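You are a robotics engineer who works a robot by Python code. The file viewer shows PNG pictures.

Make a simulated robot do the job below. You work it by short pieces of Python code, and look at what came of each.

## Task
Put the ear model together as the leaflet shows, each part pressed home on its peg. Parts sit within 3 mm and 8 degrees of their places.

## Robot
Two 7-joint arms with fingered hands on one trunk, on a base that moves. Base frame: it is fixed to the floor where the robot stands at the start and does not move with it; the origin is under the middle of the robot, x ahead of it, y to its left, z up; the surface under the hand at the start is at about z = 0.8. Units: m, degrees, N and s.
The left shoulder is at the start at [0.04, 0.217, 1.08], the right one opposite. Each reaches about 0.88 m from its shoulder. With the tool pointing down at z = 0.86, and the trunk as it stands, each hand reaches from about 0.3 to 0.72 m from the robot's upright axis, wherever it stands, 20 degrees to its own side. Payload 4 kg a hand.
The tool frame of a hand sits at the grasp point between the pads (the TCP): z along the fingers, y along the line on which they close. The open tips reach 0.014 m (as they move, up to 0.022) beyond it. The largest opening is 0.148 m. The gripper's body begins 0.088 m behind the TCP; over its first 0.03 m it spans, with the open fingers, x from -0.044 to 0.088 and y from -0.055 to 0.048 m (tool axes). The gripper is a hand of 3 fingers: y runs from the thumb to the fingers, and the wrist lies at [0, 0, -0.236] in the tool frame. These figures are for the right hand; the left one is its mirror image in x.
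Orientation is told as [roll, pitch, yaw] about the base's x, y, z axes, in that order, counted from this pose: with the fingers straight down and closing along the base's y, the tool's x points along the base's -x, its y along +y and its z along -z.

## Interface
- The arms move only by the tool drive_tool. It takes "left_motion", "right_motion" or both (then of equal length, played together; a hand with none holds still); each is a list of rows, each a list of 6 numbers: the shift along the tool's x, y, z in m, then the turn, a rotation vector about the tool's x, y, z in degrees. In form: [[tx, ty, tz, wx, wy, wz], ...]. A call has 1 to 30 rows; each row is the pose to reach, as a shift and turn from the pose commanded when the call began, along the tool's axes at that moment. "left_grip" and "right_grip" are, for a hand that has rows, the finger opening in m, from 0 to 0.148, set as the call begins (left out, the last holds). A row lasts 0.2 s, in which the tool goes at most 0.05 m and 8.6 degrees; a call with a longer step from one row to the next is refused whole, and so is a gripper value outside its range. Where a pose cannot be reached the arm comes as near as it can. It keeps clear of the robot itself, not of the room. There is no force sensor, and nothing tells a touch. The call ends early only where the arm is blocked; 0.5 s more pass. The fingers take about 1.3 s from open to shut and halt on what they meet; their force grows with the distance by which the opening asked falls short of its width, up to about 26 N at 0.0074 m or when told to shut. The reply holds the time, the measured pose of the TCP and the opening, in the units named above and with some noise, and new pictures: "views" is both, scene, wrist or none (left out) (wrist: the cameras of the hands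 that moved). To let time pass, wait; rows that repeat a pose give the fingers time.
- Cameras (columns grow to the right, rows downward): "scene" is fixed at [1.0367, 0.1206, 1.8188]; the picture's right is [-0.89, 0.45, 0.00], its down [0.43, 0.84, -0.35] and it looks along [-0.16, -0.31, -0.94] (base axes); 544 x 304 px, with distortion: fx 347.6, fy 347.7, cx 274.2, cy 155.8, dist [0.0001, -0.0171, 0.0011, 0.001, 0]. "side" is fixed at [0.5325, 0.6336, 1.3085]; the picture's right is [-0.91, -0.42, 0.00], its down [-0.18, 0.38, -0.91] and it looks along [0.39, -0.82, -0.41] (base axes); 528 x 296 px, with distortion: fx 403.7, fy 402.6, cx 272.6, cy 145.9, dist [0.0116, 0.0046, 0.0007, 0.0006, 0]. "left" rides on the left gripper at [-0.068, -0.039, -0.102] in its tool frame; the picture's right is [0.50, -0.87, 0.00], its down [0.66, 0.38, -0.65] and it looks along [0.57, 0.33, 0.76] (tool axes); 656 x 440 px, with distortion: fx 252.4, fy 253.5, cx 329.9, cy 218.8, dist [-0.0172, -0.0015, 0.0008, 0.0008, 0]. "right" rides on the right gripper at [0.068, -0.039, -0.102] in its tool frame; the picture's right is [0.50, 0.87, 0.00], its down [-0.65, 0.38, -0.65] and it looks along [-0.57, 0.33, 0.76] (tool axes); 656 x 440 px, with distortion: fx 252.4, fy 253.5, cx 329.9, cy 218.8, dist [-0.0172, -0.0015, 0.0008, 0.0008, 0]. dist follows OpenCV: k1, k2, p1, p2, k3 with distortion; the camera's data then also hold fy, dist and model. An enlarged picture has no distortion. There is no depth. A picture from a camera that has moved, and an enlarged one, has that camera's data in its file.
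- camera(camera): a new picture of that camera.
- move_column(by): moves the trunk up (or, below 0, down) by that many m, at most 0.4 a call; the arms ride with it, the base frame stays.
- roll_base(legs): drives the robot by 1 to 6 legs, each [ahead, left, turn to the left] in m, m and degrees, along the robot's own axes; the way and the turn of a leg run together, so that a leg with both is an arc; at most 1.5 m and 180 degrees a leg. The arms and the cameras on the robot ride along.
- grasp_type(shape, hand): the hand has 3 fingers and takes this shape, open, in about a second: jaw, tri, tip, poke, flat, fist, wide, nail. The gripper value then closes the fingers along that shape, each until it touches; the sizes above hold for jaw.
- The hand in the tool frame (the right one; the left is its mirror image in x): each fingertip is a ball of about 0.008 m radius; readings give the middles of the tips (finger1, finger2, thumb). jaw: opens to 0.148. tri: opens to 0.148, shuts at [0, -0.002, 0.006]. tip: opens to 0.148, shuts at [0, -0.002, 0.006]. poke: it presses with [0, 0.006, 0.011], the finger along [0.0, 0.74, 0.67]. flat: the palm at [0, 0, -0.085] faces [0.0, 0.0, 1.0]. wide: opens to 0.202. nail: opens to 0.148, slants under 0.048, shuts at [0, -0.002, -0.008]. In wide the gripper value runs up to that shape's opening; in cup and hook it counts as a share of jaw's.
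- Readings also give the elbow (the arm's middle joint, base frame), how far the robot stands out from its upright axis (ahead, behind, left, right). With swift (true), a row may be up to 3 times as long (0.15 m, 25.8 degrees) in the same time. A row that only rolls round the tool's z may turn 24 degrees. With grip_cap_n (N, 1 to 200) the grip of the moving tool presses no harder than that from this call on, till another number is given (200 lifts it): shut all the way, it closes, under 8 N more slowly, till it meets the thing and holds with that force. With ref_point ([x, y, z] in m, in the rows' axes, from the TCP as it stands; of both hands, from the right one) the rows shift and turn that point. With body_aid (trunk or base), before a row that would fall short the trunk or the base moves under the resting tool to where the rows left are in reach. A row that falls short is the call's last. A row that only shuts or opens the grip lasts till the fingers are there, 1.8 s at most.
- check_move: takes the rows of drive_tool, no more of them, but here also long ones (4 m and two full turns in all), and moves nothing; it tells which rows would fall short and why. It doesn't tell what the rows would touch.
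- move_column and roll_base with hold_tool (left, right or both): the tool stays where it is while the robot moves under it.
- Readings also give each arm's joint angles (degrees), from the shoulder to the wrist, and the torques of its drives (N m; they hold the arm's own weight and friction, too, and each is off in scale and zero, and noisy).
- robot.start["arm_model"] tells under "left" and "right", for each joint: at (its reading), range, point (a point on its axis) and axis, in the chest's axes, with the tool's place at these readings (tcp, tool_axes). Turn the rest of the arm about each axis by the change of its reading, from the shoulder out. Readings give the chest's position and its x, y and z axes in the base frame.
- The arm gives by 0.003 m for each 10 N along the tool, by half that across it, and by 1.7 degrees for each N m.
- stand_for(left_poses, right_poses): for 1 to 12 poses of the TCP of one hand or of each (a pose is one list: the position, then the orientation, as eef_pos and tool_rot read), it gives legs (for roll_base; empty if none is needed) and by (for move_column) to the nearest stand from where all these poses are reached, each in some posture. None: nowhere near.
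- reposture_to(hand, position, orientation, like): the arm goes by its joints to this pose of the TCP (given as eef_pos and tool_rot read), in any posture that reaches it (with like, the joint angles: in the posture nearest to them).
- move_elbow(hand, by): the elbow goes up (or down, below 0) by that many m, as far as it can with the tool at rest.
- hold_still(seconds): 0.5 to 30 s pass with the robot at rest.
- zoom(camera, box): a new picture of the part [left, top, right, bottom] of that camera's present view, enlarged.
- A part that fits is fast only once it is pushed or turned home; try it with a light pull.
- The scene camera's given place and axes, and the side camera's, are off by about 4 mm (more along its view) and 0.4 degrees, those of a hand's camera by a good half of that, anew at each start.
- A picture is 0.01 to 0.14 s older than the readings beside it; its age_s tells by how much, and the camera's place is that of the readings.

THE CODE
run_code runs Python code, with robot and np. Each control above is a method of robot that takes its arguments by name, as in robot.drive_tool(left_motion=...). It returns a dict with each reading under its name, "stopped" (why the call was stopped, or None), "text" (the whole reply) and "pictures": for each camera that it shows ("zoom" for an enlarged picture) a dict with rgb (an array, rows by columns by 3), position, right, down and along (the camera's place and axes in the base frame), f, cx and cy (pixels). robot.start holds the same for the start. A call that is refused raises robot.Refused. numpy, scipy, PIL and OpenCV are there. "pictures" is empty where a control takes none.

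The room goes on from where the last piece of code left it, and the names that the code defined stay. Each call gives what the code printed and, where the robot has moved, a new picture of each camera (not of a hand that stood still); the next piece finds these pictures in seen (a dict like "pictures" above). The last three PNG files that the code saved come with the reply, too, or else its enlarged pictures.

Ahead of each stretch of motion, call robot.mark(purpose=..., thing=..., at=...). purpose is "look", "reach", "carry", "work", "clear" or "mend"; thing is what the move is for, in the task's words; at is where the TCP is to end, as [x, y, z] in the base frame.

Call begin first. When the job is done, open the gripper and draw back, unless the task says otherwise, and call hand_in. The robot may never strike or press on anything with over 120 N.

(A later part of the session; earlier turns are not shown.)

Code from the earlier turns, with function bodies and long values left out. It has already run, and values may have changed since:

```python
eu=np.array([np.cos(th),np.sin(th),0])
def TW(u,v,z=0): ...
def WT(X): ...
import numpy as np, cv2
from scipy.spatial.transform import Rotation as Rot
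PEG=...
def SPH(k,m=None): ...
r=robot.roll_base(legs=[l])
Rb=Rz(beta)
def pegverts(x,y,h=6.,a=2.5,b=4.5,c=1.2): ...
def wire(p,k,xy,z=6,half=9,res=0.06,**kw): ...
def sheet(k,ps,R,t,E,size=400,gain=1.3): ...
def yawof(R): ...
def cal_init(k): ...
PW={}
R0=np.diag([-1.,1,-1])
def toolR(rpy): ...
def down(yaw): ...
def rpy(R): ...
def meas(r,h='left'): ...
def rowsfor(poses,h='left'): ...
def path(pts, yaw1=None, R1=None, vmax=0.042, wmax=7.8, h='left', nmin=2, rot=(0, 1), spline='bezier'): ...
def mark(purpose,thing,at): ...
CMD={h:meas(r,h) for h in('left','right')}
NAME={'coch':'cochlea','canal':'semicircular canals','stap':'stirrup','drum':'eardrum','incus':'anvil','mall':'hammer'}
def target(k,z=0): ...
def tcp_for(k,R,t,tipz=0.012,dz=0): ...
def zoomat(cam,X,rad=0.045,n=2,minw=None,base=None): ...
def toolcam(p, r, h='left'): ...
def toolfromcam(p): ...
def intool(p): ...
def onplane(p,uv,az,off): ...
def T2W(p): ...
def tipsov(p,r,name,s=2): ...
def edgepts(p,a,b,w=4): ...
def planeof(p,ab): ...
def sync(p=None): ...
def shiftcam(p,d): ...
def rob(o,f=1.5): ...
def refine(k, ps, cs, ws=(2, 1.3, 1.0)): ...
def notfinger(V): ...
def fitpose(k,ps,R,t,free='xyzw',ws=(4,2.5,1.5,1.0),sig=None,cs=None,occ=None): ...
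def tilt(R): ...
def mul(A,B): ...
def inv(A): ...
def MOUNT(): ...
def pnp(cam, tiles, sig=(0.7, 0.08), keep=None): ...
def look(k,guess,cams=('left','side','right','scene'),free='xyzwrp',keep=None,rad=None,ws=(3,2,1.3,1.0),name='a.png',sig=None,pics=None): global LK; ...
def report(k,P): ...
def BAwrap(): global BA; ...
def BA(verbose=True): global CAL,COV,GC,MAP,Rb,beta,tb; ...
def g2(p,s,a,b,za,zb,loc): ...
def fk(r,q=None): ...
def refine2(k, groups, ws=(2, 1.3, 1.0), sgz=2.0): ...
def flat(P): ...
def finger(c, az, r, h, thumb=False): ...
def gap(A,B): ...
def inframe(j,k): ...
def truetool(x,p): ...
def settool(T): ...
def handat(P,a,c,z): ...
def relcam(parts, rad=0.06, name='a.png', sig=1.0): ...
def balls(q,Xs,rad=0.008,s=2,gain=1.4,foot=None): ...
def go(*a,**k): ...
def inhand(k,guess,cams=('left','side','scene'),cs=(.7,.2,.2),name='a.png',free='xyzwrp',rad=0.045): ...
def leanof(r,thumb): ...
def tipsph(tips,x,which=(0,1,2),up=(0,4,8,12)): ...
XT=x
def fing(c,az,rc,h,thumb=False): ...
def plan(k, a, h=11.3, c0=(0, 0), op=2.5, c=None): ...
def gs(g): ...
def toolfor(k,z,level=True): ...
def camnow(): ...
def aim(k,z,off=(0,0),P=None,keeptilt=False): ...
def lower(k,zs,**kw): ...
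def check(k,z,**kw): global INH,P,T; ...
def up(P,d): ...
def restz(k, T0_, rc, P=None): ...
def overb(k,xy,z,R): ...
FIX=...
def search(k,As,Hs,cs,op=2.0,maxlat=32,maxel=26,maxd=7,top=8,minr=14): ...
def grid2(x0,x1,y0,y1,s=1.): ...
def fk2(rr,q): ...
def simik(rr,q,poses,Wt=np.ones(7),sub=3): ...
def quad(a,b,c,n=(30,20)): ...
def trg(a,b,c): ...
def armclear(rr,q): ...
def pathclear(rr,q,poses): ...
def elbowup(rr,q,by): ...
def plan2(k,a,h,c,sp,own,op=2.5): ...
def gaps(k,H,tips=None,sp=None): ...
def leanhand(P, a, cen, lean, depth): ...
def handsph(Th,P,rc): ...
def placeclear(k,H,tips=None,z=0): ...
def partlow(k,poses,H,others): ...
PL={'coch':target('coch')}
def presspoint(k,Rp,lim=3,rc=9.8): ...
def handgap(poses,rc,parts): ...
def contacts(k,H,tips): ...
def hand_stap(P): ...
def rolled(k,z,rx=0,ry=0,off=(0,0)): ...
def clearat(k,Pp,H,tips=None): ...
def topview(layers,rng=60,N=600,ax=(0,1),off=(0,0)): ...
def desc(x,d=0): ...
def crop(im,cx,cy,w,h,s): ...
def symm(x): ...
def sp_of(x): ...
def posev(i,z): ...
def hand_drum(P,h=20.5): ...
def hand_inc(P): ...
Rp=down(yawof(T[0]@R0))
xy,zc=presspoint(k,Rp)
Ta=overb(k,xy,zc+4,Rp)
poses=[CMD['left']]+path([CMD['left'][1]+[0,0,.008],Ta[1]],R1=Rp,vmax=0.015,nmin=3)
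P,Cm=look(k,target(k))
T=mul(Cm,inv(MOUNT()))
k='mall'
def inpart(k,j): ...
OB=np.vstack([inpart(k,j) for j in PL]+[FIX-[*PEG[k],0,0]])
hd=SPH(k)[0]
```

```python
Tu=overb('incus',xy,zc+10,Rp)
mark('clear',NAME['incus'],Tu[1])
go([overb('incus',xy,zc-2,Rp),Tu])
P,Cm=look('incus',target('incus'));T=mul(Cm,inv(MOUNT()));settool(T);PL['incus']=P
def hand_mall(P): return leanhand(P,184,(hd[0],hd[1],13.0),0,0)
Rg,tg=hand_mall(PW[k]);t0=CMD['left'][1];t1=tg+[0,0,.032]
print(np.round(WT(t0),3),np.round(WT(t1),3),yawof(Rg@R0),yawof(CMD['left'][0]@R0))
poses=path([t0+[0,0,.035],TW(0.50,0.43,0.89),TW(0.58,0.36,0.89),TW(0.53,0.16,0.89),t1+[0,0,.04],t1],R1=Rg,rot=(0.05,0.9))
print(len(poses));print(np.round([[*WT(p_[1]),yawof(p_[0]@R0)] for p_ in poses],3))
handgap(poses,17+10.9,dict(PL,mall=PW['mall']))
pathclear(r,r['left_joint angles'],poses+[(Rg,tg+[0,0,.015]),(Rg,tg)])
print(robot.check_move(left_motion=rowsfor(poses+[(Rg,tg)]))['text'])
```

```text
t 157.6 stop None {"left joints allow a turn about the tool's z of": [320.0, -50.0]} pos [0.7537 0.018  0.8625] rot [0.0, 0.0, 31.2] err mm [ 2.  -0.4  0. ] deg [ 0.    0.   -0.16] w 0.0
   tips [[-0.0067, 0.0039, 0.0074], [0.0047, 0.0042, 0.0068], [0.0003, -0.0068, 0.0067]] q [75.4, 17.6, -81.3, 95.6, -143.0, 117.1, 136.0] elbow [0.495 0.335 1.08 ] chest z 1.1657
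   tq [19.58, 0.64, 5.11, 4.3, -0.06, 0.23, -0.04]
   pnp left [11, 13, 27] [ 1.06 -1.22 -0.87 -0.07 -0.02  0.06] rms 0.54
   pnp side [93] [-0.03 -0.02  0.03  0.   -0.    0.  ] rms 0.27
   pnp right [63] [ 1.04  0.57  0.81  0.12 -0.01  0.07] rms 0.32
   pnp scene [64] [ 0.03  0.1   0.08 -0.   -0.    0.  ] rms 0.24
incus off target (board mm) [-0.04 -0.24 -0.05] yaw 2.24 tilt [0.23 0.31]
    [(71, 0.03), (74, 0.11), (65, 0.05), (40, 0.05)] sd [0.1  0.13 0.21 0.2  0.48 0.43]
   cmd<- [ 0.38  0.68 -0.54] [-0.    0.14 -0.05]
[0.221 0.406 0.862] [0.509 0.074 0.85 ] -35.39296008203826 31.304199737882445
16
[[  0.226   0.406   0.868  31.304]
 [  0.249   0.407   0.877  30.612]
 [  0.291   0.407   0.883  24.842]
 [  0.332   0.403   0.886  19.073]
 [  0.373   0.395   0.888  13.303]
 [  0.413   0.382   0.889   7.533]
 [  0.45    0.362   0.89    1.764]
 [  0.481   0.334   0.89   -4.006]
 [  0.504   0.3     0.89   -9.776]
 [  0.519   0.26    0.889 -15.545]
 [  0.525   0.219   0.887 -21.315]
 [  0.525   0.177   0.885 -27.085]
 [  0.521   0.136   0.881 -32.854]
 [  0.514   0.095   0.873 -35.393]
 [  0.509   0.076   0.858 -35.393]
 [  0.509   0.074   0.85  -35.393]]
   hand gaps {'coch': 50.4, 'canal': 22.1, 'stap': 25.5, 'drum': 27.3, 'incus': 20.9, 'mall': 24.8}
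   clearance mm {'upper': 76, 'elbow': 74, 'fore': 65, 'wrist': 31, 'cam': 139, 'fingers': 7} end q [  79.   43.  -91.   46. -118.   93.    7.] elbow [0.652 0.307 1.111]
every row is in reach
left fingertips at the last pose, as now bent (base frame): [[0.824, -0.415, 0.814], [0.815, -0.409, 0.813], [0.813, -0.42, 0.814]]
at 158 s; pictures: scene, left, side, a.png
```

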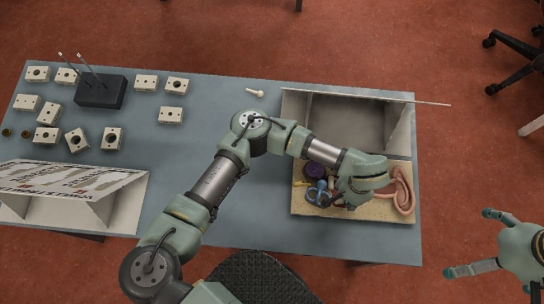

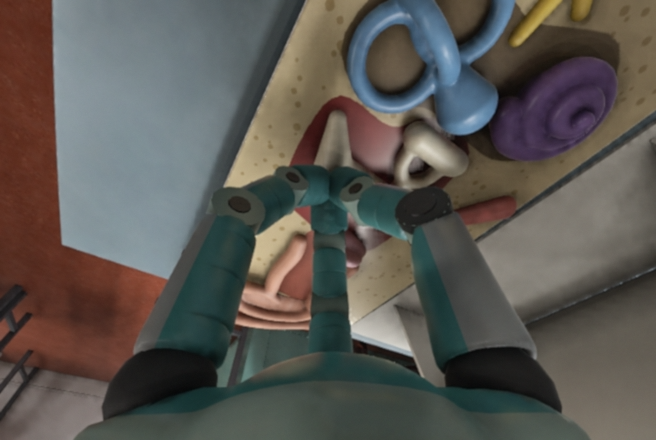

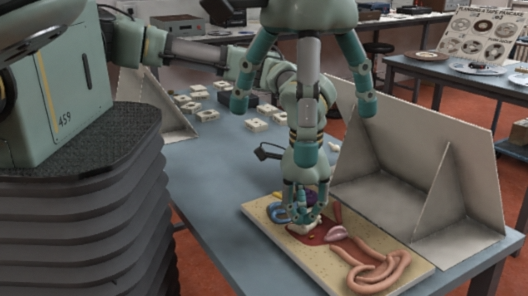

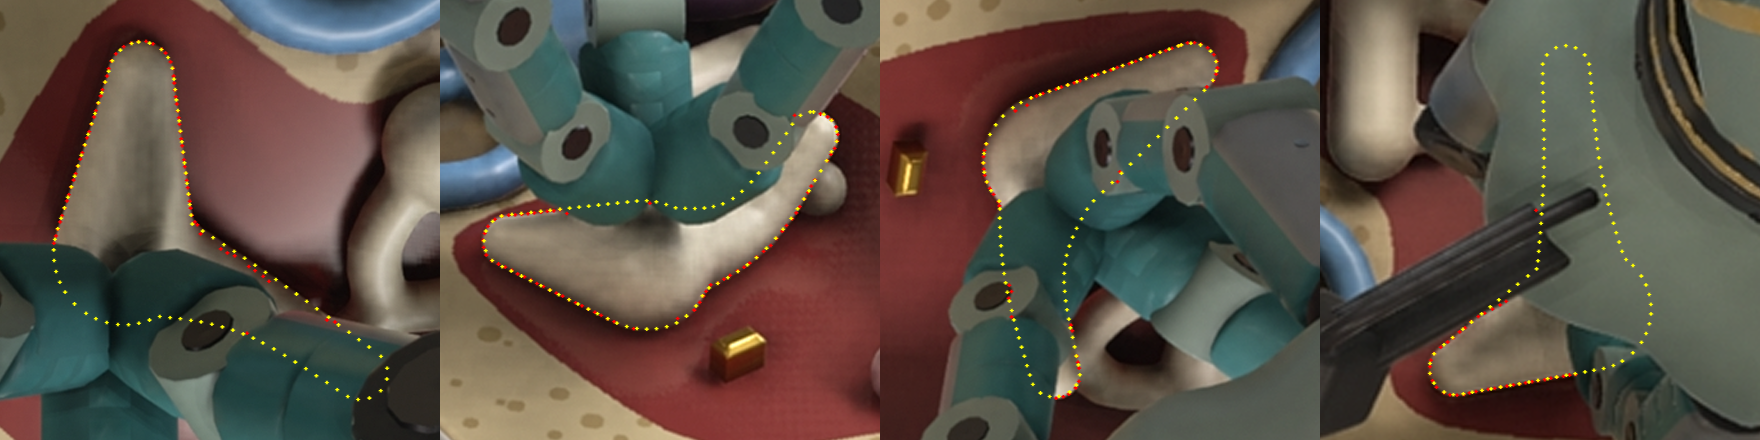

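```python
poses=path([t0+[0,0,.035],TW(0.50,0.43,0.89),TW(0.59,0.36,0.89),TW(0.55,0.15,0.89),t1+[0,0,.035]+0.01*eu,t1],R1=Rg,rot=(0.05,0.9))
pathclear(r,r['left_joint angles'],poses)
mark('reach',NAME[k],tg)
go(poses,grip=0.033)
P,T,H,pp=inhand(k,PW[k],free='xyw',rad=0.055)
print('moved',np.round((P[1]-PW[k][1])*1e3,2),yawof(P[0])-yawof(PW[k][0]))
```

```text
clearance mm {'upper': 73, 'elbow': 74, 'fore': 73, 'wrist': 39, 'cam': 149, 'fingers': 7} end q [  83.   45.  -92.   49. -119.   97.    7.] elbow [0.659 0.306 1.129]
t 162.9 stop None {"left joints allow a turn about the tool's z of": [180.0, -170.0]} pos [ 0.815  -0.4163  0.8535] rot [0.0, -0.1, -35.0] err mm [-0.  -0.6  3.3] deg [-0.06 -0.08  0.39] w 0.0323
   tips [[-0.0205, 0.0124, 0.0061], [0.0216, 0.0116, 0.0065], [-0.0002, -0.0238, 0.0061]] q [82.6, 46.2, -90.7, 52.3, -120.6, 98.4, 8.7] elbow [0.668 0.307 1.132] chest z 1.166
   tq [19.54, 1.63, 3.66, 2.72, -0.14, 0.24, 0.01]
mall at [508.6   74.29   0.  ] yaw 50.61 tilt [0. 0.] [(122, 0.03), (69, 0.07), (61, 0.06)] sd [0.17 0.22 0.11] 
   in hand [-0.    0.55 54.24] tool z 54.24
moved [-0.03  0.06  0.  ] 0.004158689707587371
at 163 s; pictures: scene, left, side, a.png
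```

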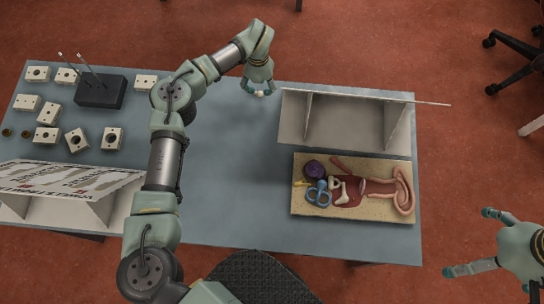

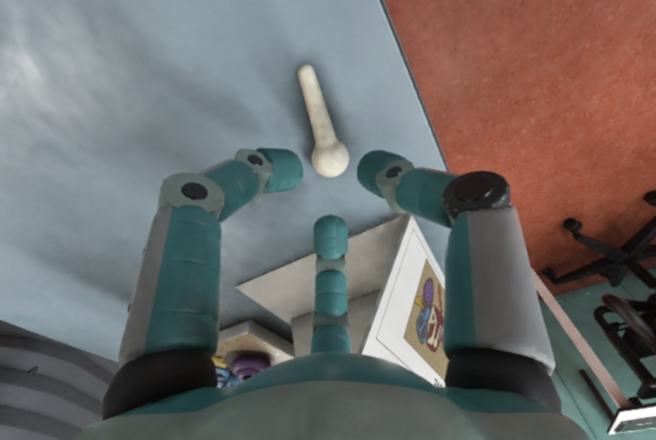

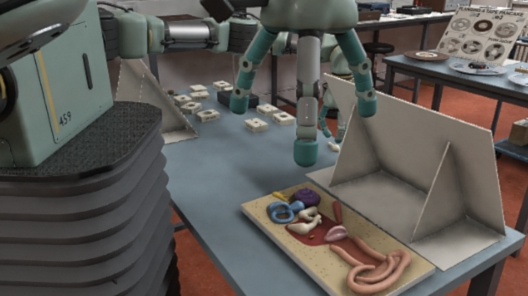

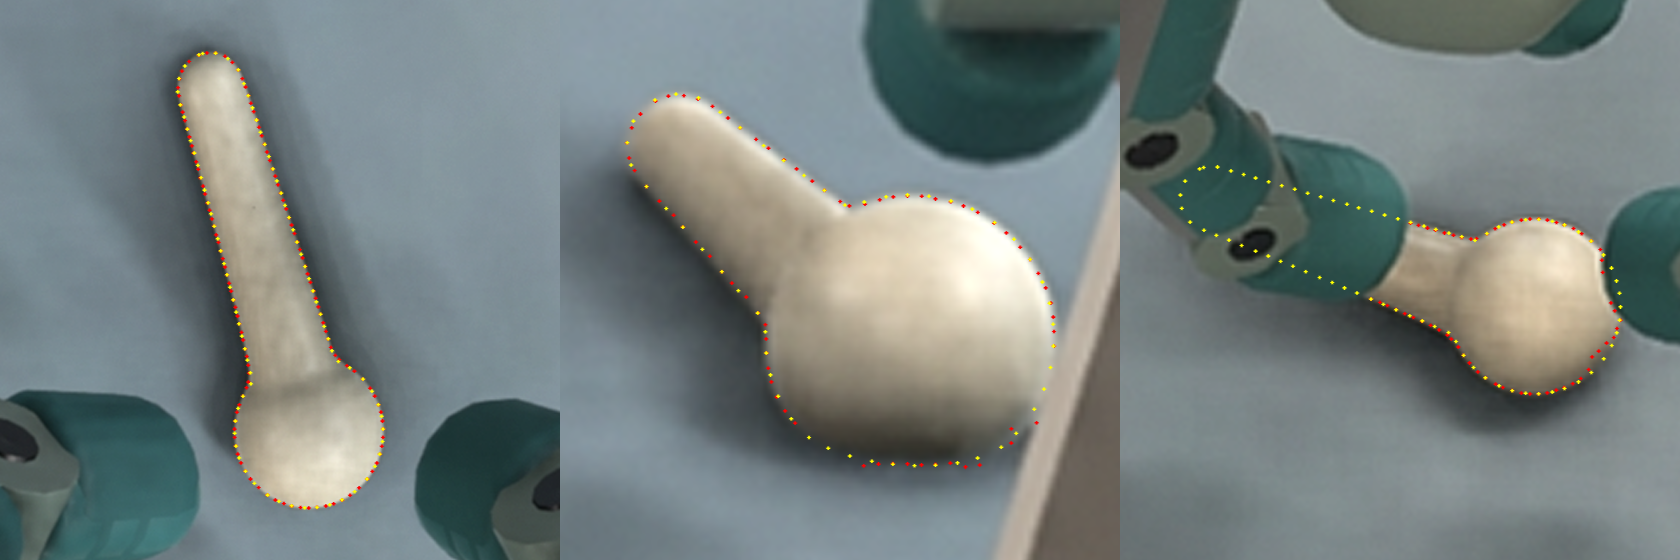

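```python
PW[k]=P;settool(T);Rg,tg=hand_mall(P)
poses=path([tg+[0,0,.018],tg],R1=Rg,vmax=0.013,nmin=3)
handgap(poses,16.2+10.9,{'mall':P})
go(poses)
P,T,H,pp=inhand(k,PW[k],free='xyw',rad=0.055)
Rg,tg=hand_mall(P)
print('tool err (part frame)',np.round((T[1]-tg)@P[0]*1e3,2),np.round(np.degrees(Rot.from_matrix(T[0]@Rg.T).as_rotvec()),2),'part moved',np.round((P[1]-PW[k][1])*1e3,2))
print(contacts(k,H,r['left_fingertips']))
```

```text
cmd<- [-0.55 -0.27  2.94] [ 0.05 -0.06  0.35]
   hand gaps {'mall': 4.8}
t 164.0 stop None {"left joints allow a turn about the tool's z of": [180.0, -170.0]} pos [ 0.8158 -0.414   0.8186] rot [0.1, -0.2, -35.5] err mm [0.8 1.6 0.4] deg [-0.03 -0.22 -0.11] w 0.0323
   tips [[-0.0205, 0.0124, 0.0061], [0.0216, 0.0116, 0.0065], [-0.0002, -0.0238, 0.0061]] q [78.6, 45.0, -89.7, 49.8, -119.6, 94.3, 8.7] elbow [0.664 0.307 1.11 ] chest z 1.166
   tq [18.67, 2.48, 3.68, 2.87, -0.13, 0.13, 0.01]
mall at [508.77  74.33   0.  ] yaw 50.67 tilt [0. 0.] [(117, 0.03), (28, 0.08), (100, 0.05)] sd [0.18 0.22 0.11] 
   in hand [ 1.02 -0.77 18.74] tool z 18.74
tool err (part frame) [ 0.78 -0.7  -0.56] [ 0.11 -0.29 -0.19] part moved [ 0.15 -0.06  0.  ]
[{'d': np.float64(13.6), 'lat': -1, 'el': 12}, {'d': np.float64(12.7), 'lat': 2, 'el': 11}, {'d': np.float64(11.7), 'lat': -2, 'el': 13}]
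at 164 s; pictures: scene, left, side, a.png
```

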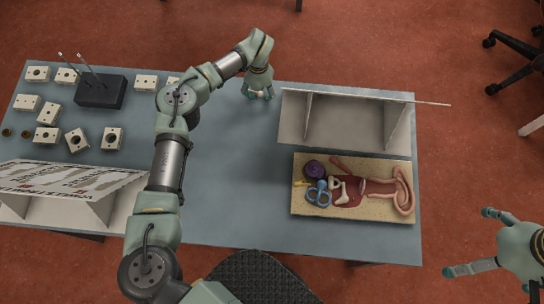

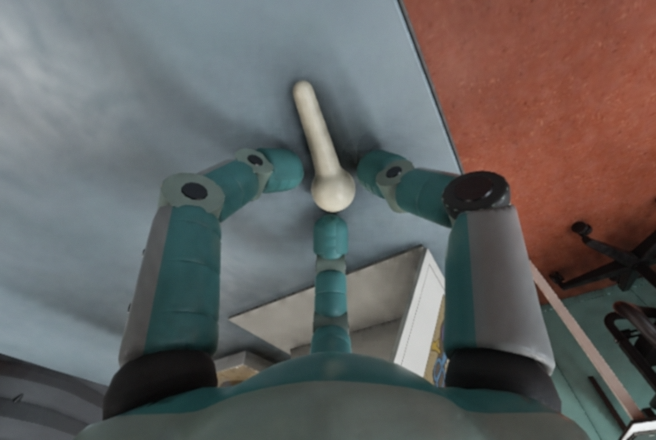

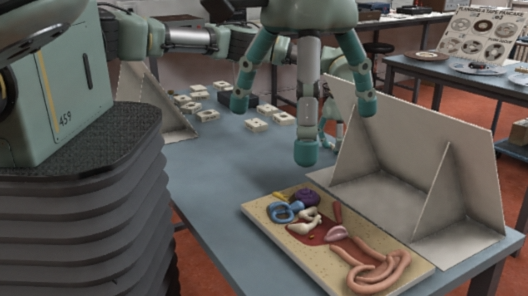

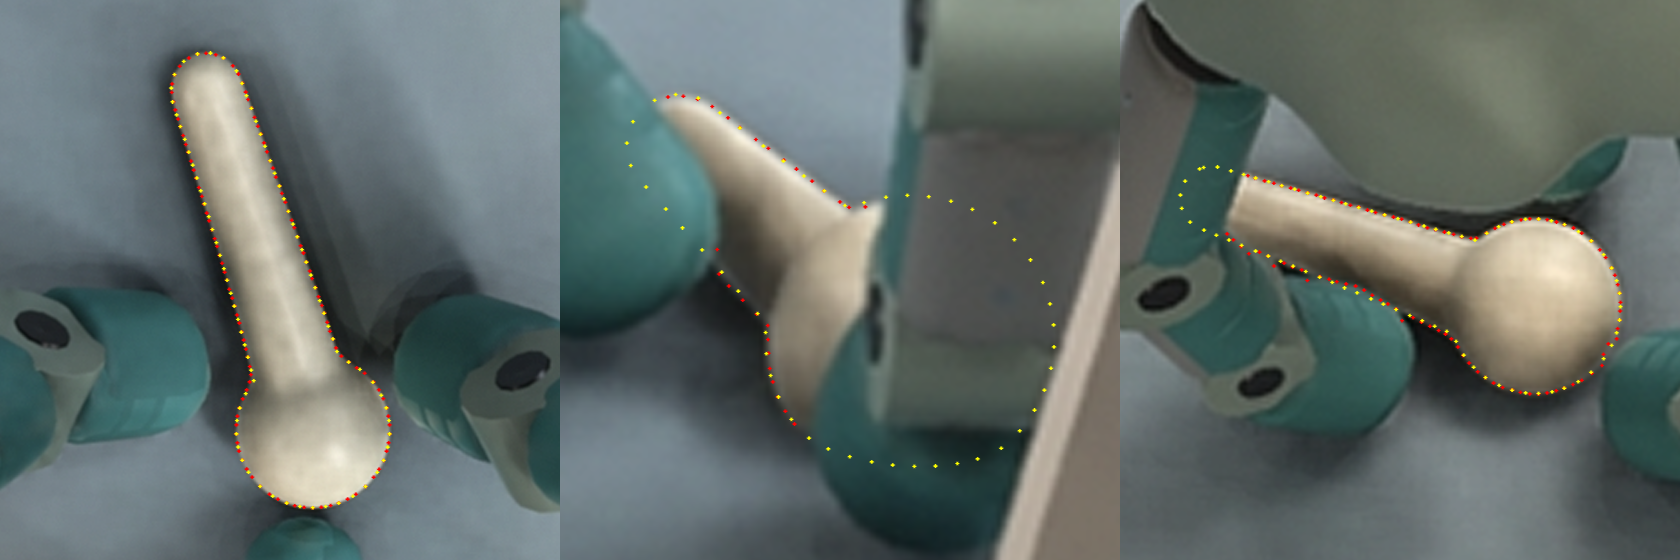

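```python
PW[k]=P;settool(T)
go([CMD['left']],grip=0.0,grip_cap_n=6)
P,T,INH,pp=inhand(k,P,rad=0.055)
print('part moved',np.round((P[1]-PW[k][1])*1e3,2),round(yawof(P[0])-yawof(PW[k][0]),2))
def clearat(k,Pp,H,tips=None):
    Th=mul(inv(target(k)),mul(Pp,inv(H)));out=[]
    for i in range(3):
        f=tipsph(tips or r['left_fingertips'],XT,(i,),up=(0,4,8,12,16,20));f=np.c_[f[:,:3]@Th[0].T+Th[1]*1e3,f[:,3]];out.append((round(gap(f,OB),1),round(float((f[:,2]-f[:,3]).min()),1)))
    return out
print(contacts(k,INH,r['left_fingertips']),clearat(k,target(k),INH),clearat(k,target(k,3),INH))
```

```text
cmd<- [ 1.18  0.1  -0.56] [ 0.11 -0.29 -0.13]
t 165.3 stop None {"left joints allow a turn about the tool's z of": [180.0, -170.0]} pos [ 0.8162 -0.4141  0.8185] rot [0.0, -0.2, -35.5] err mm [0.  1.4 0.9] deg [-0.22  0.13  0.02] w 0.0174
   tips [[-0.012, 0.0078, 0.0059], [0.0153, 0.0084, 0.0065], [-0.0005, -0.0162, 0.0053]] q [78.5, 45.1, -89.6, 50.0, -119.6, 94.2, 8.8] elbow [0.663 0.306 1.113] chest z 1.166
   tq [18.58, 3.38, 3.29, 3.35, -0.16, 0.17, 0.03]
mall at [509.45  76.     0.16] yaw 47.96 tilt [-0.73 -1.46] [(94, 0.03), (12, 0.07), (55, 0.05)] sd [0.38 0.4  0.4  0.25 1.82 2.46] 
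   in hand [ 0.65  0.88 18.33] tool z 18.49
part moved [1.48 1.03 0.16] -2.7
[{'d': np.float64(3.3), 'lat': 4, 'el': 19}, {'d': np.float64(5.1), 'lat': -1, 'el': 15}, {'d': np.float64(6.0), 'lat': -2, 'el': 18}] [(0.2, 1.1), (2.8, 1.3), (2.8, 2.3)] [(1.0, 4.1), (3.4, 4.3), (4.2, 5.3)]
at 165 s; pictures: scene, left, side, a.png
```

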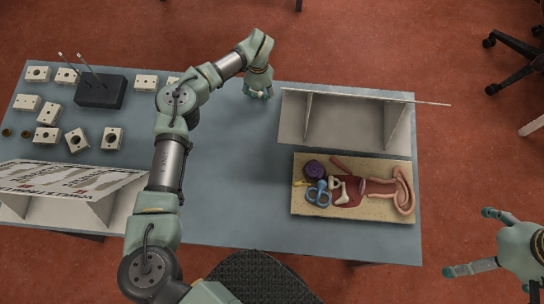

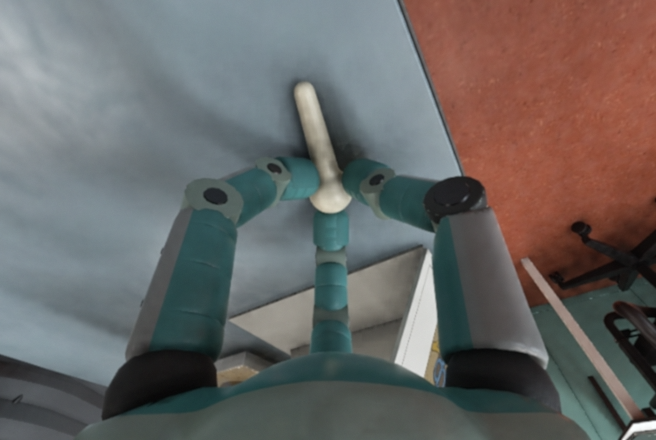

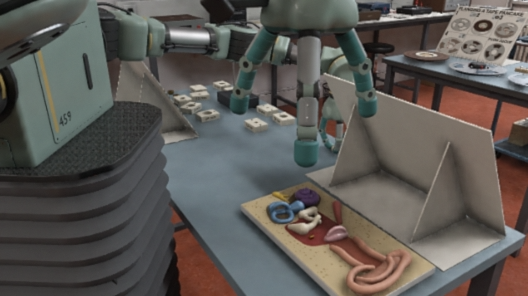

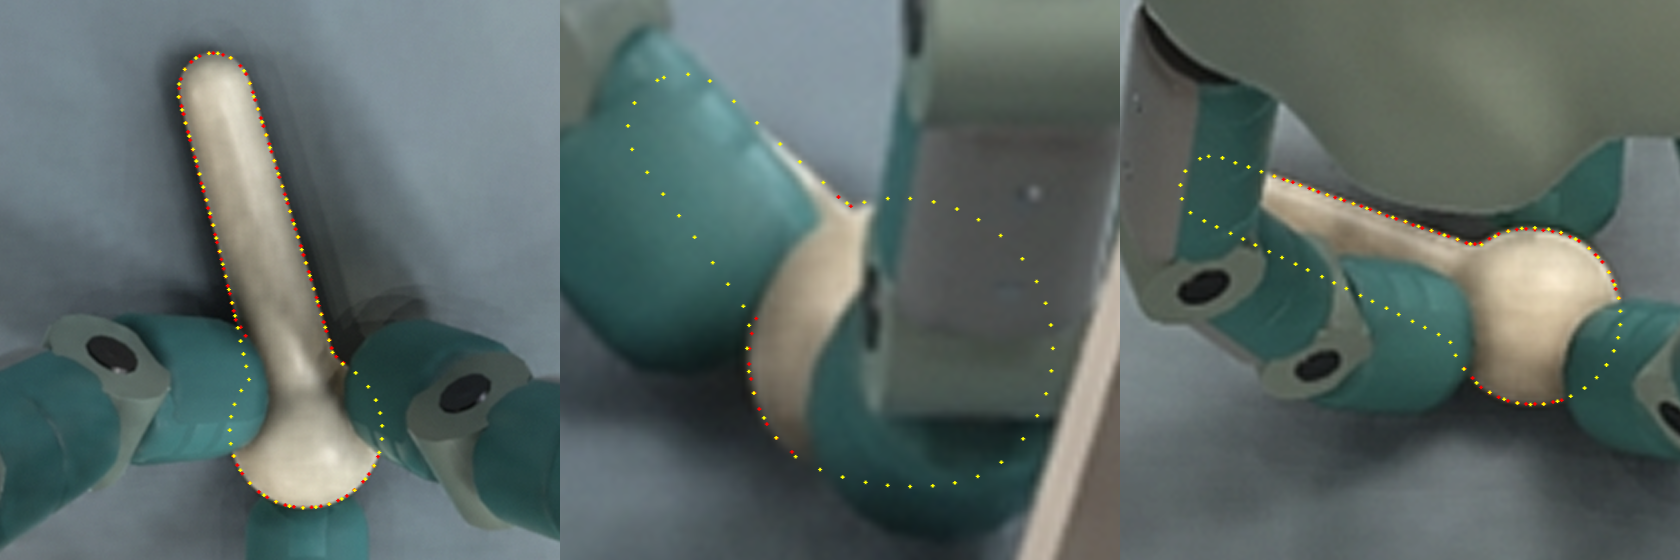

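```python
Pf,Tf,Hf,_=inhand(k,flat(P),rad=0.055,free='xyw');print('flat fit in hand',np.round(Hf[1]*1e3,2))
settool(Tf);H0=Hf
mark('carry',NAME[k],mul(target(k,3),inv(Hf))[1])
go([up(CMD['left'],4),up(CMD['left'],12)])
P,T,INH,pp=inhand(k,mul(CMD['left'],H0),rad=0.055)
print('change',np.round((INH[1]-H0[1])*1e3,2),np.round(np.degrees(Rot.from_matrix(H0[0].T@INH[0]).as_rotvec()),2))
print(contacts(k,INH,r['left_fingertips']))
```

```text
mall at [509.31  75.67   0.  ] yaw 48.06 tilt [0. 0.] [(94, 0.05), (12, 0.06), (57, 0.13)] sd [0.19 0.25 0.16] 
   in hand [ 0.93  0.98 18.43] tool z 18.43
flat fit in hand [ 0.93  0.98 18.43]
   cmd<- [ 0.12 -0.51 -0.31] [-0.06  0.05 -0.01]
t 166.1 stop None {"left joints allow a turn about the tool's z of": [180.0, -170.0]} pos [ 0.8159 -0.4148  0.8283] rot [-0.1, -0.1, -35.5] err mm [-0.4  1.2 -1. ] deg [-0.19  0.22  0.02] w 0.0174
   tips [[-0.012, 0.0078, 0.0059], [0.0153, 0.0084, 0.0065], [-0.0005, -0.0162, 0.0053]] q [79.8, 45.8, -90.0, 51.4, -120.0, 95.4, 9.0] elbow [0.668 0.306 1.116] chest z 1.166
   tq [19.76, 3.12, 3.25, 3.11, -0.17, 0.28, -0.05]
mall at [509.24  76.22  11.48] yaw 47.98 tilt [-0.95 -1.18] [(93, 0.04), (12, 0.1), (55, 0.06)] sd [0.4  0.41 0.41 0.26 1.84 2.59] 
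   in hand [ 0.56  0.88 18.28] tool z 29.76
change [-0.37 -0.1  -0.15] [-1.57 -0.2  -0.14]
[{'d': np.float64(3.2), 'lat': 4, 'el': 19}, {'d': np.float64(5.2), 'lat': -2, 'el': 15}, {'d': np.float64(6.0), 'lat': -2, 'el': 18}]
at 166 s; pictures: scene, left, side, a.png
```

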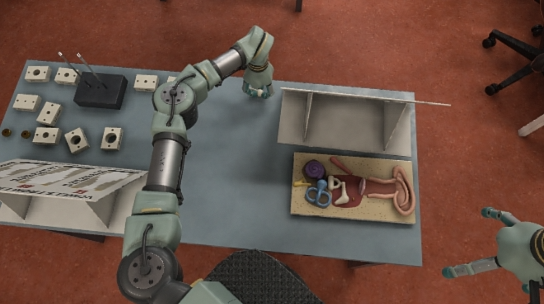

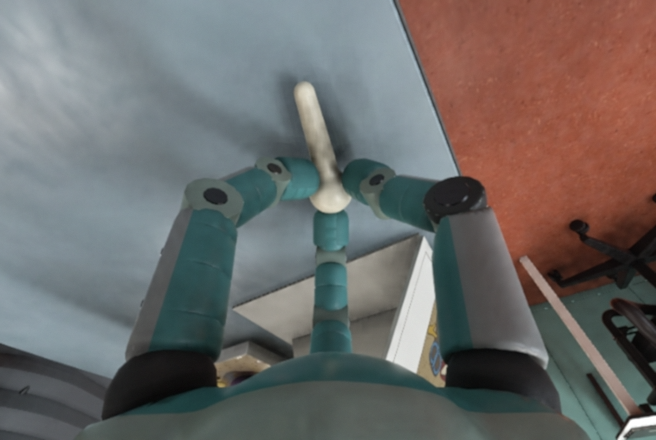

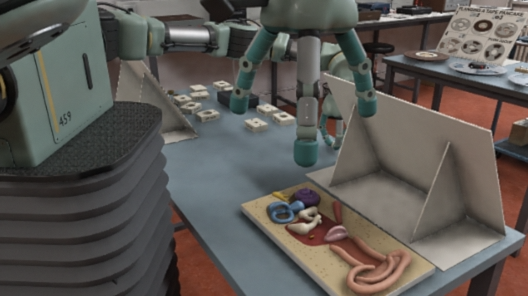

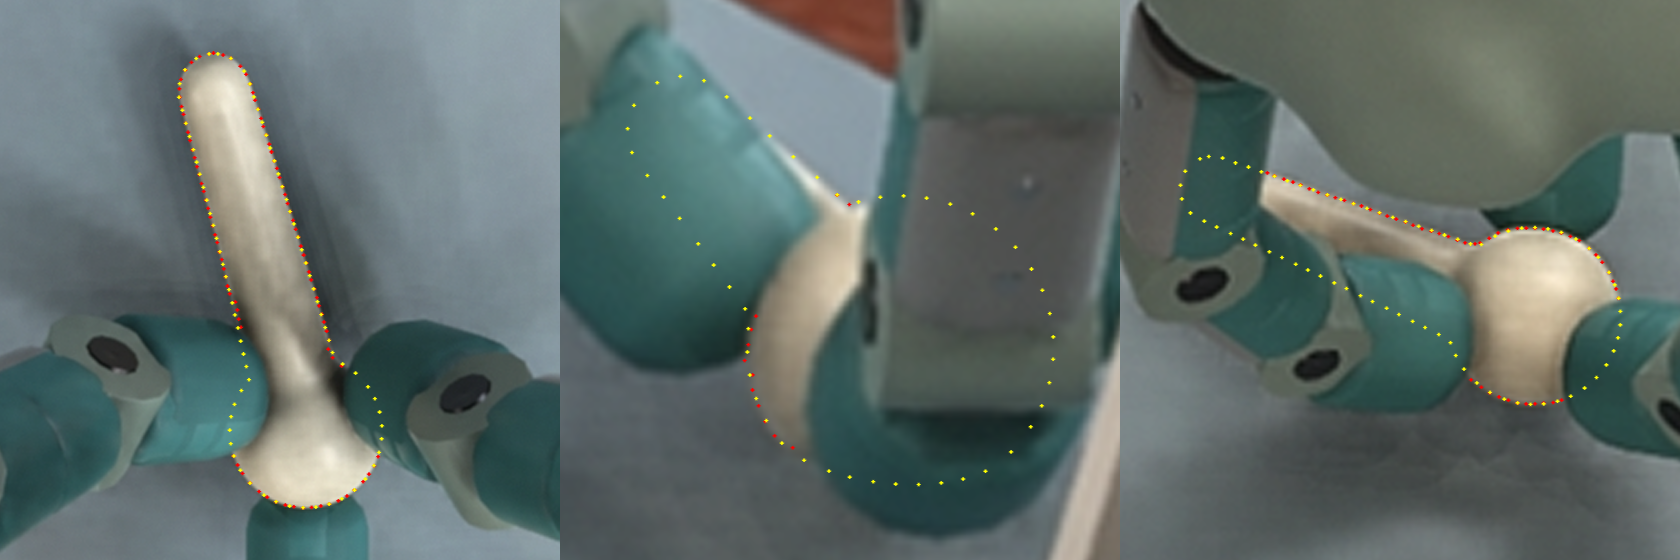

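```python
settool(T);Tpl=mul(target(k,18),inv(INH));t0=CMD['left'][1];t1=Tpl[1]
print(np.round(WT(t0),3),np.round(WT(t1),3),yawof(Tpl[0]@R0))
poses=path([t0+[0,0,.05]+.015*eu,TW(0.56,0.16,0.89),TW(0.60,0.40,0.895),TW(0.50,0.44,0.90),t1+[0,0,.05]+0.03*eu,t1+[0,0,.04],t1],R1=Tpl[0],rot=(0.2,0.9))
print(len(poses));print(np.round([[*WT(p_[1]),yawof(p_[0]@R0)] for p_ in poses],3))
partlow(k,poses,INH,PL)
pathclear(r,r['left_joint angles'],poses)
print(robot.check_move(left_motion=rowsfor(poses))['text'])
```

```text
cmd<- [ 0.03  0.81 -0.67] [-0.04  0.12  0.05]
[0.51  0.075 0.829] [0.195 0.402 0.855] -114.79323622126265
18
[[   0.512    0.076    0.836  -35.474]
 [   0.521    0.09     0.854  -35.474]
 [   0.533    0.125    0.868  -35.474]
 [   0.54     0.164    0.877  -35.474]
 [   0.542    0.204    0.883  -40.413]
 [   0.538    0.243    0.887  -47.677]
 [   0.526    0.282    0.89   -54.941]
 [   0.507    0.317    0.893  -62.204]
 [   0.48     0.347    0.895  -69.467]
 [   0.447    0.37     0.897  -76.73 ]
 [   0.41     0.386    0.897  -83.993]
 [   0.371    0.396    0.897  -91.256]
 [   0.331    0.402    0.896  -98.52 ]
 [   0.291    0.405    0.894 -105.784]
 [   0.251    0.405    0.89  -113.049]
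 [   0.212    0.403    0.88  -114.793]
 [   0.196    0.402    0.863 -114.793]
 [   0.195    0.402    0.855 -114.793]]
   least gaps {'coch': 42.3, 'canal': 24.0, 'stap': 29.1, 'drum': 9.4, 'incus': 7.4, 'table': 14.5}
   clearance mm {'upper': 74, 'elbow': 82, 'fore': 75, 'wrist': 37, 'cam': 89, 'fingers': 14} end q [  85.   14.  -97.   86. -123.   98.   -4.] elbow [0.466 0.339 1.132]
every row is in reach
left fingertips at the last pose, as now bent (base frame): [[0.731, 0.015, 0.848], [0.743, 0.04, 0.849], [0.714, 0.037, 0.849]]
at 166 s; pictures: scene, side
```

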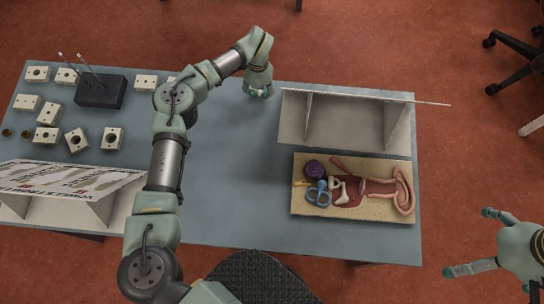

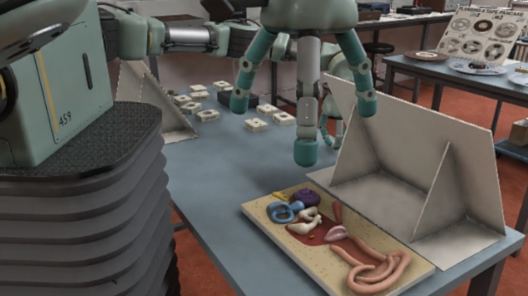

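```python
Tpl=mul(target(k,20),inv(INH));t1=Tpl[1]
poses=path([t0+[0,0,.05]+.015*eu,TW(0.56,0.16,0.89),TW(0.60,0.40,0.895),TW(0.50,0.44,0.90),t1+[0,0,.05]+0.03*eu,t1+[0,0,.04],t1],R1=Tpl[0],rot=(0.2,0.9))
go(poses)
H0=INH
P,Cm=look(k,mul(camnow(),INH));T=mul(Cm,inv(MOUNT()));INH=mul(inv(T),P)
print('change',np.round((INH[1]-H0[1])*1e3,2),np.round(np.degrees(Rot.from_matrix(H0[0].T@INH[0]).as_rotvec()),2),'vs flat',np.round(np.degrees(Rot.from_matrix(Hf[0].T@INH[0]).as_rotvec()),2))
print(contacts(k,INH,r['left_fingertips']),[clearat(k,target(k,z_),INH) for z_ in(0,1.5,3)])
```

```text
t 171.0 stop None {"left joints allow a turn about the tool's z of": [170.0, -200.0]} pos [0.7287 0.0294 0.8562] rot [0.4, 1.4, -114.7] err mm [ 0.7  0.2 -1.2] deg [-0.12 -0.22  0.09] w 0.017
   tips [[-0.0139, 0.0075, 0.0067], [0.014, 0.0085, 0.005], [0.0002, -0.016, 0.0064]] q [86.0, 14.1, -97.1, 87.9, -122.2, 97.7, -2.8] elbow [0.469 0.339 1.135] chest z 1.1639
   tq [19.57, 0.88, 4.98, 3.23, -0.08, 0.13, -0.07]
   pnp left [19, 9, 14] [ 1.51 -0.49 -0.39  0.13 -0.04  0.02] rms 0.57
   pnp side [86] [ 0.01  0.01  0.01  0.   -0.01 -0.  ] rms 0.26
   pnp right [55] [ 0.98 -0.16  0.23  0.16  0.03 -0.03] rms 0.34
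   pnp scene [78] [ 0.04  0.12  0.07  0.   -0.    0.01] rms 0.27
mall off target (board mm) [-0.49  1.69 17.38] yaw -0.78 tilt [ 2.15 -0.01]
    [(96, 0.08), (56, 0.07), (70, 0.09), (17, 0.12)] sd [0.21 0.2  0.14 0.24 1.3  1.51]
change [0.52 0.07 1.15] [ 2.04  0.23 -0.79] vs flat [ 0.46  0.02 -0.92]
[{'d': np.float64(5.0), 'lat': 4, 'el': 18}, {'d': np.float64(4.8), 'lat': -1, 'el': 25}, {'d': np.float64(5.8), 'lat': -3, 'el': 18}] [[(1.2, 2.0), (2.4, 3.4), (3.3, 2.3)], [(1.8, 3.5), (2.8, 4.9), (4.0, 3.8)], [(2.4, 5.0), (3.3, 6.4), (4.7, 5.3)]]
at 171 s; pictures: scene, left, side, a.png
```

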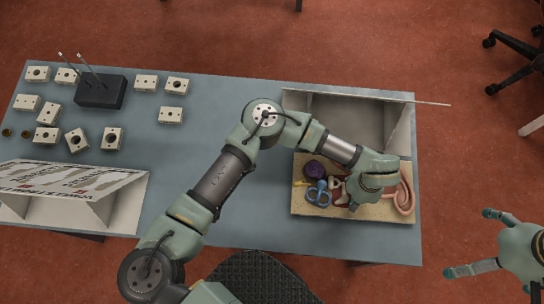

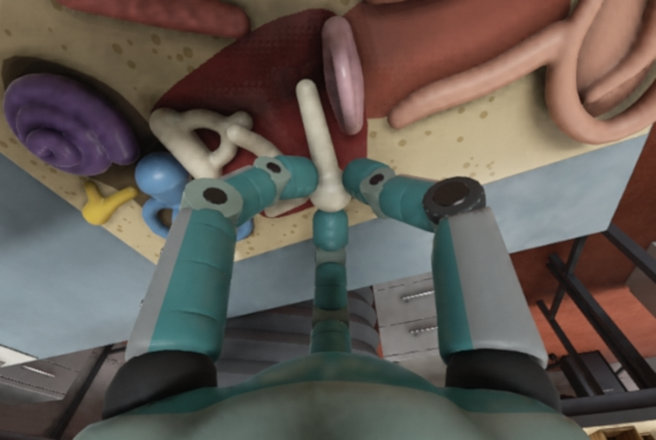

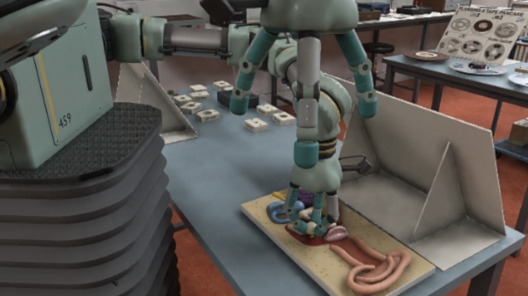

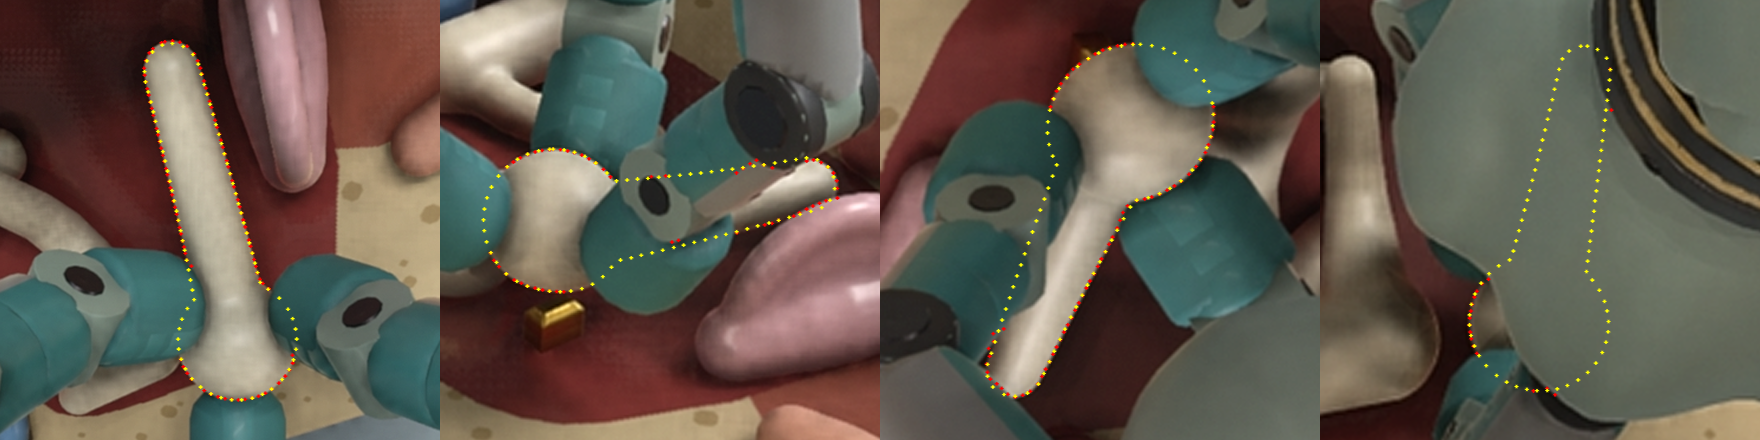

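```python
settool(T)
go(lower(k,[14,11,8.5,6.5,4.7,3,1.5]))
H1=check(k,1.5)
print(contacts(k,H1,r['left_fingertips']),np.round(np.degrees(Rot.from_matrix(INH[0].T@H1[0]).as_rotvec()),2))
```

```text
cmd<- [ 0.08  1.24 -1.49] [-0.03 -0.26  0.  ]
t 172.7 stop None {"left joints allow a turn about the tool's z of": [180.0, -190.0]} pos [0.7287 0.0278 0.841 ] rot [-0.2, -0.8, -114.3] err mm [ 0.7 -1.6  0.9] deg [-0.01  0.38 -0.3 ] w 0.017
   tips [[-0.0139, 0.0075, 0.0067], [0.0155, 0.0077, 0.0049], [0.0002, -0.016, 0.0064]] q [85.0, 13.8, -98.4, 88.8, -124.9, 96.5, 0.1] elbow [0.467 0.34  1.128] chest z 1.1639
   tq [19.49, 1.18, 4.58, 3.8, -0.31, 0.2, 0.05]
   pnp left [14, 8, 15] [ 1.43  0.16 -0.86  0.03 -0.07  0.02] rms 0.58
   pnp side [82] [-0.01 -0.01 -0.    0.   -0.   -0.  ] rms 0.27
   pnp right [57] [ 0.9  -0.07  0.2   0.17  0.04 -0.03] rms 0.39
   pnp scene [69] [ 0.03  0.12  0.06  0.   -0.    0.01] rms 0.28
mall off target (board mm) [-0.   -0.27  2.84] yaw 0.1 tilt [0.72 1.73]
    [(90, 0.06), (36, 0.08), (58, 0.07), (21, 0.45)] sd [0.23 0.21 0.15 0.24 1.4  1.66]
   in hand [ 1.32  0.65 19.3 ] change [ 0.23 -0.29 -0.13] tool-cmd (board) [ 0.38 -0.45  1.21] tool z 22.15
[{'d': np.float64(5.1), 'lat': 4, 'el': 18}, {'d': np.float64(5.6), 'lat': -1, 'el': 23}, {'d': np.float64(5.7), 'lat': -3, 'el': 18}] [0.77 1.52 0.34]
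at 173 s; pictures: scene, left, side, a.png
```

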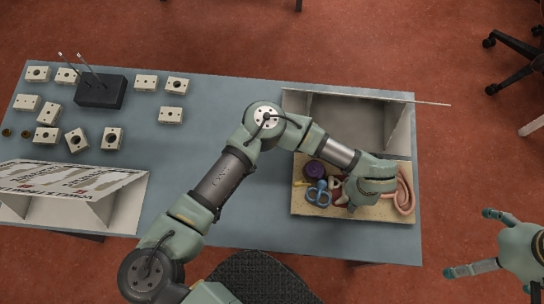

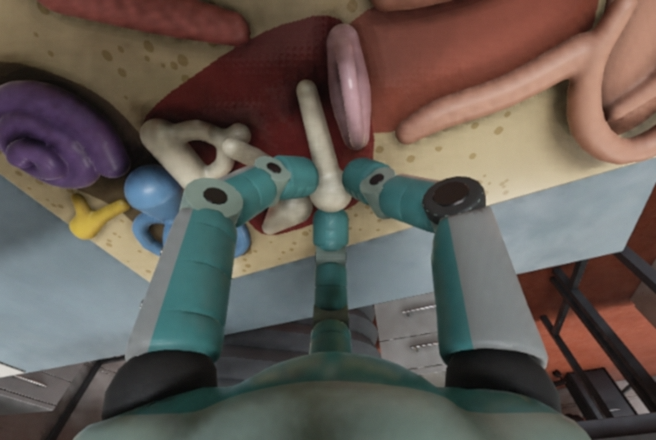

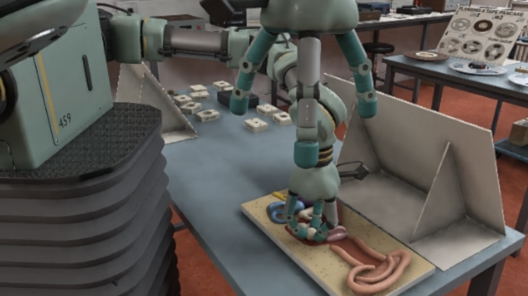

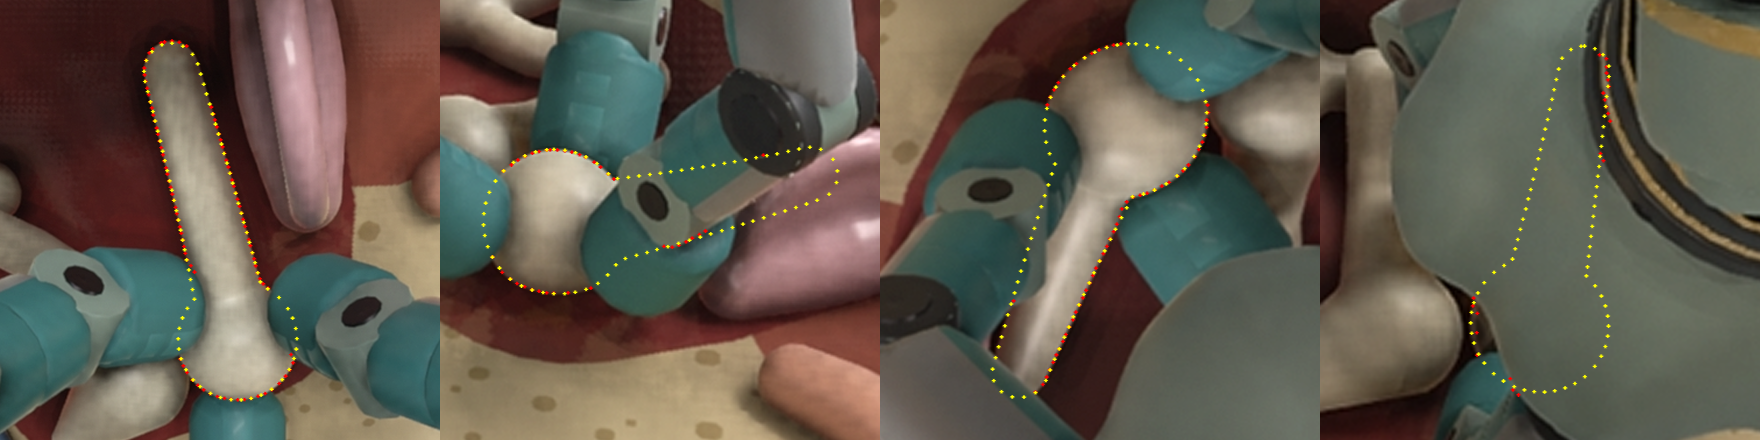

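```python
settool(T)
Rp=down(yawof(T[0]@R0));xy,zc=presspoint(k,Rp)
Ta=overb(k,xy,zc+4,Rp)
poses=[CMD['left']]+path([CMD['left'][1]+[0,0,.008],Ta[1]],R1=Rp,vmax=0.015,nmin=3)
handgap(poses,13+10.9,dict(PL,mall=target(k)))
for rc in(20,14,9.8): handgap([Ta],rc,dict(PL,mall=target(k)))
handgap([overb(k,xy,zc-d,Rp) for d in(0,1.5,3)],9.8,PL)
```

```text
cmd<- [ 0.09 -0.58  1.21] [ 0.07  0.2  -0.25]
   press at [0. 0.] [33.3109 33.4969 33.4462]
   hand gaps {'coch': 72.6, 'canal': 46.1, 'stap': 15.9, 'drum': 4.2, 'incus': 1.6, 'mall': 2.0}
   hand gaps {'coch': 81.5, 'canal': 51.1, 'stap': 28.2, 'drum': 13.2, 'incus': 10.5, 'mall': 8.9}
   hand gaps {'coch': 85.7, 'canal': 53.3, 'stap': 33.0, 'drum': 15.0, 'incus': 9.9, 'mall': 5.4}
   hand gaps {'coch': 88.0, 'canal': 55.0, 'stap': 36.4, 'drum': 17.0, 'incus': 10.2, 'mall': 3.6}
   hand gaps {'coch': 84.2, 'canal': 52.5, 'stap': 32.4, 'drum': 13.8, 'incus': 5.5}
at 173 s; pictures: none, as the robot has not moved
```

```python
mark('work',NAME[k],overb(k,xy,zc,Rp)[1])
go(poses,grip=0.026)
P,Cm=look(k,target(k));T=mul(Cm,inv(MOUNT()))
print('tool',np.round((T[1]-target(k)[1])@Rb*1e3,2))
```

```text
t 174.6 stop None {"left joints allow a turn about the tool's z of": [170.0, -200.0]} pos [0.7296 0.0297 0.856 ] rot [0.0, -0.2, -114.2] err mm [ 0.3 -0.  -0.6] deg [-0.18  0.08  0.05] w 0.0247
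   tips [[-0.0175, 0.0093, 0.0056], [0.0179, 0.0111, 0.0054], [0.0001, -0.0207, 0.0058]] q [86.5, 14.1, -97.8, 89.5, -123.6, 97.7, -0.4] elbow [0.469 0.34  1.14 ] chest z 1.1639
   tq [20.4, 1.02, 5.12, 3.68, -0.16, 0.27, 0.05]
   pnp left [21, 11, 14] [-0.11  1.04 -1.28  0.    0.03  0.05] rms 0.62
   pnp side [84] [-0.02 -0.02 -0.02  0.   -0.    0.  ] rms 0.26
   pnp right [58] [ 1.02 -0.11  0.13  0.16  0.02 -0.03] rms 0.34
   pnp scene [77] [ 0.02  0.13  0.02  0.   -0.    0.01] rms 0.3
mall off target (board mm) [-0.03 -0.15 -0.17] yaw -0.52 tilt [0.08 1.48]
    [(107, 0.05), (45, 0.11), (73, 0.09), (3, 0.2)] sd [0.22 0.22 0.15 0.25 1.48 1.66]
tool [-0.28  0.17 36.96]
at 175 s; pictures: scene, left, side, a.png
```

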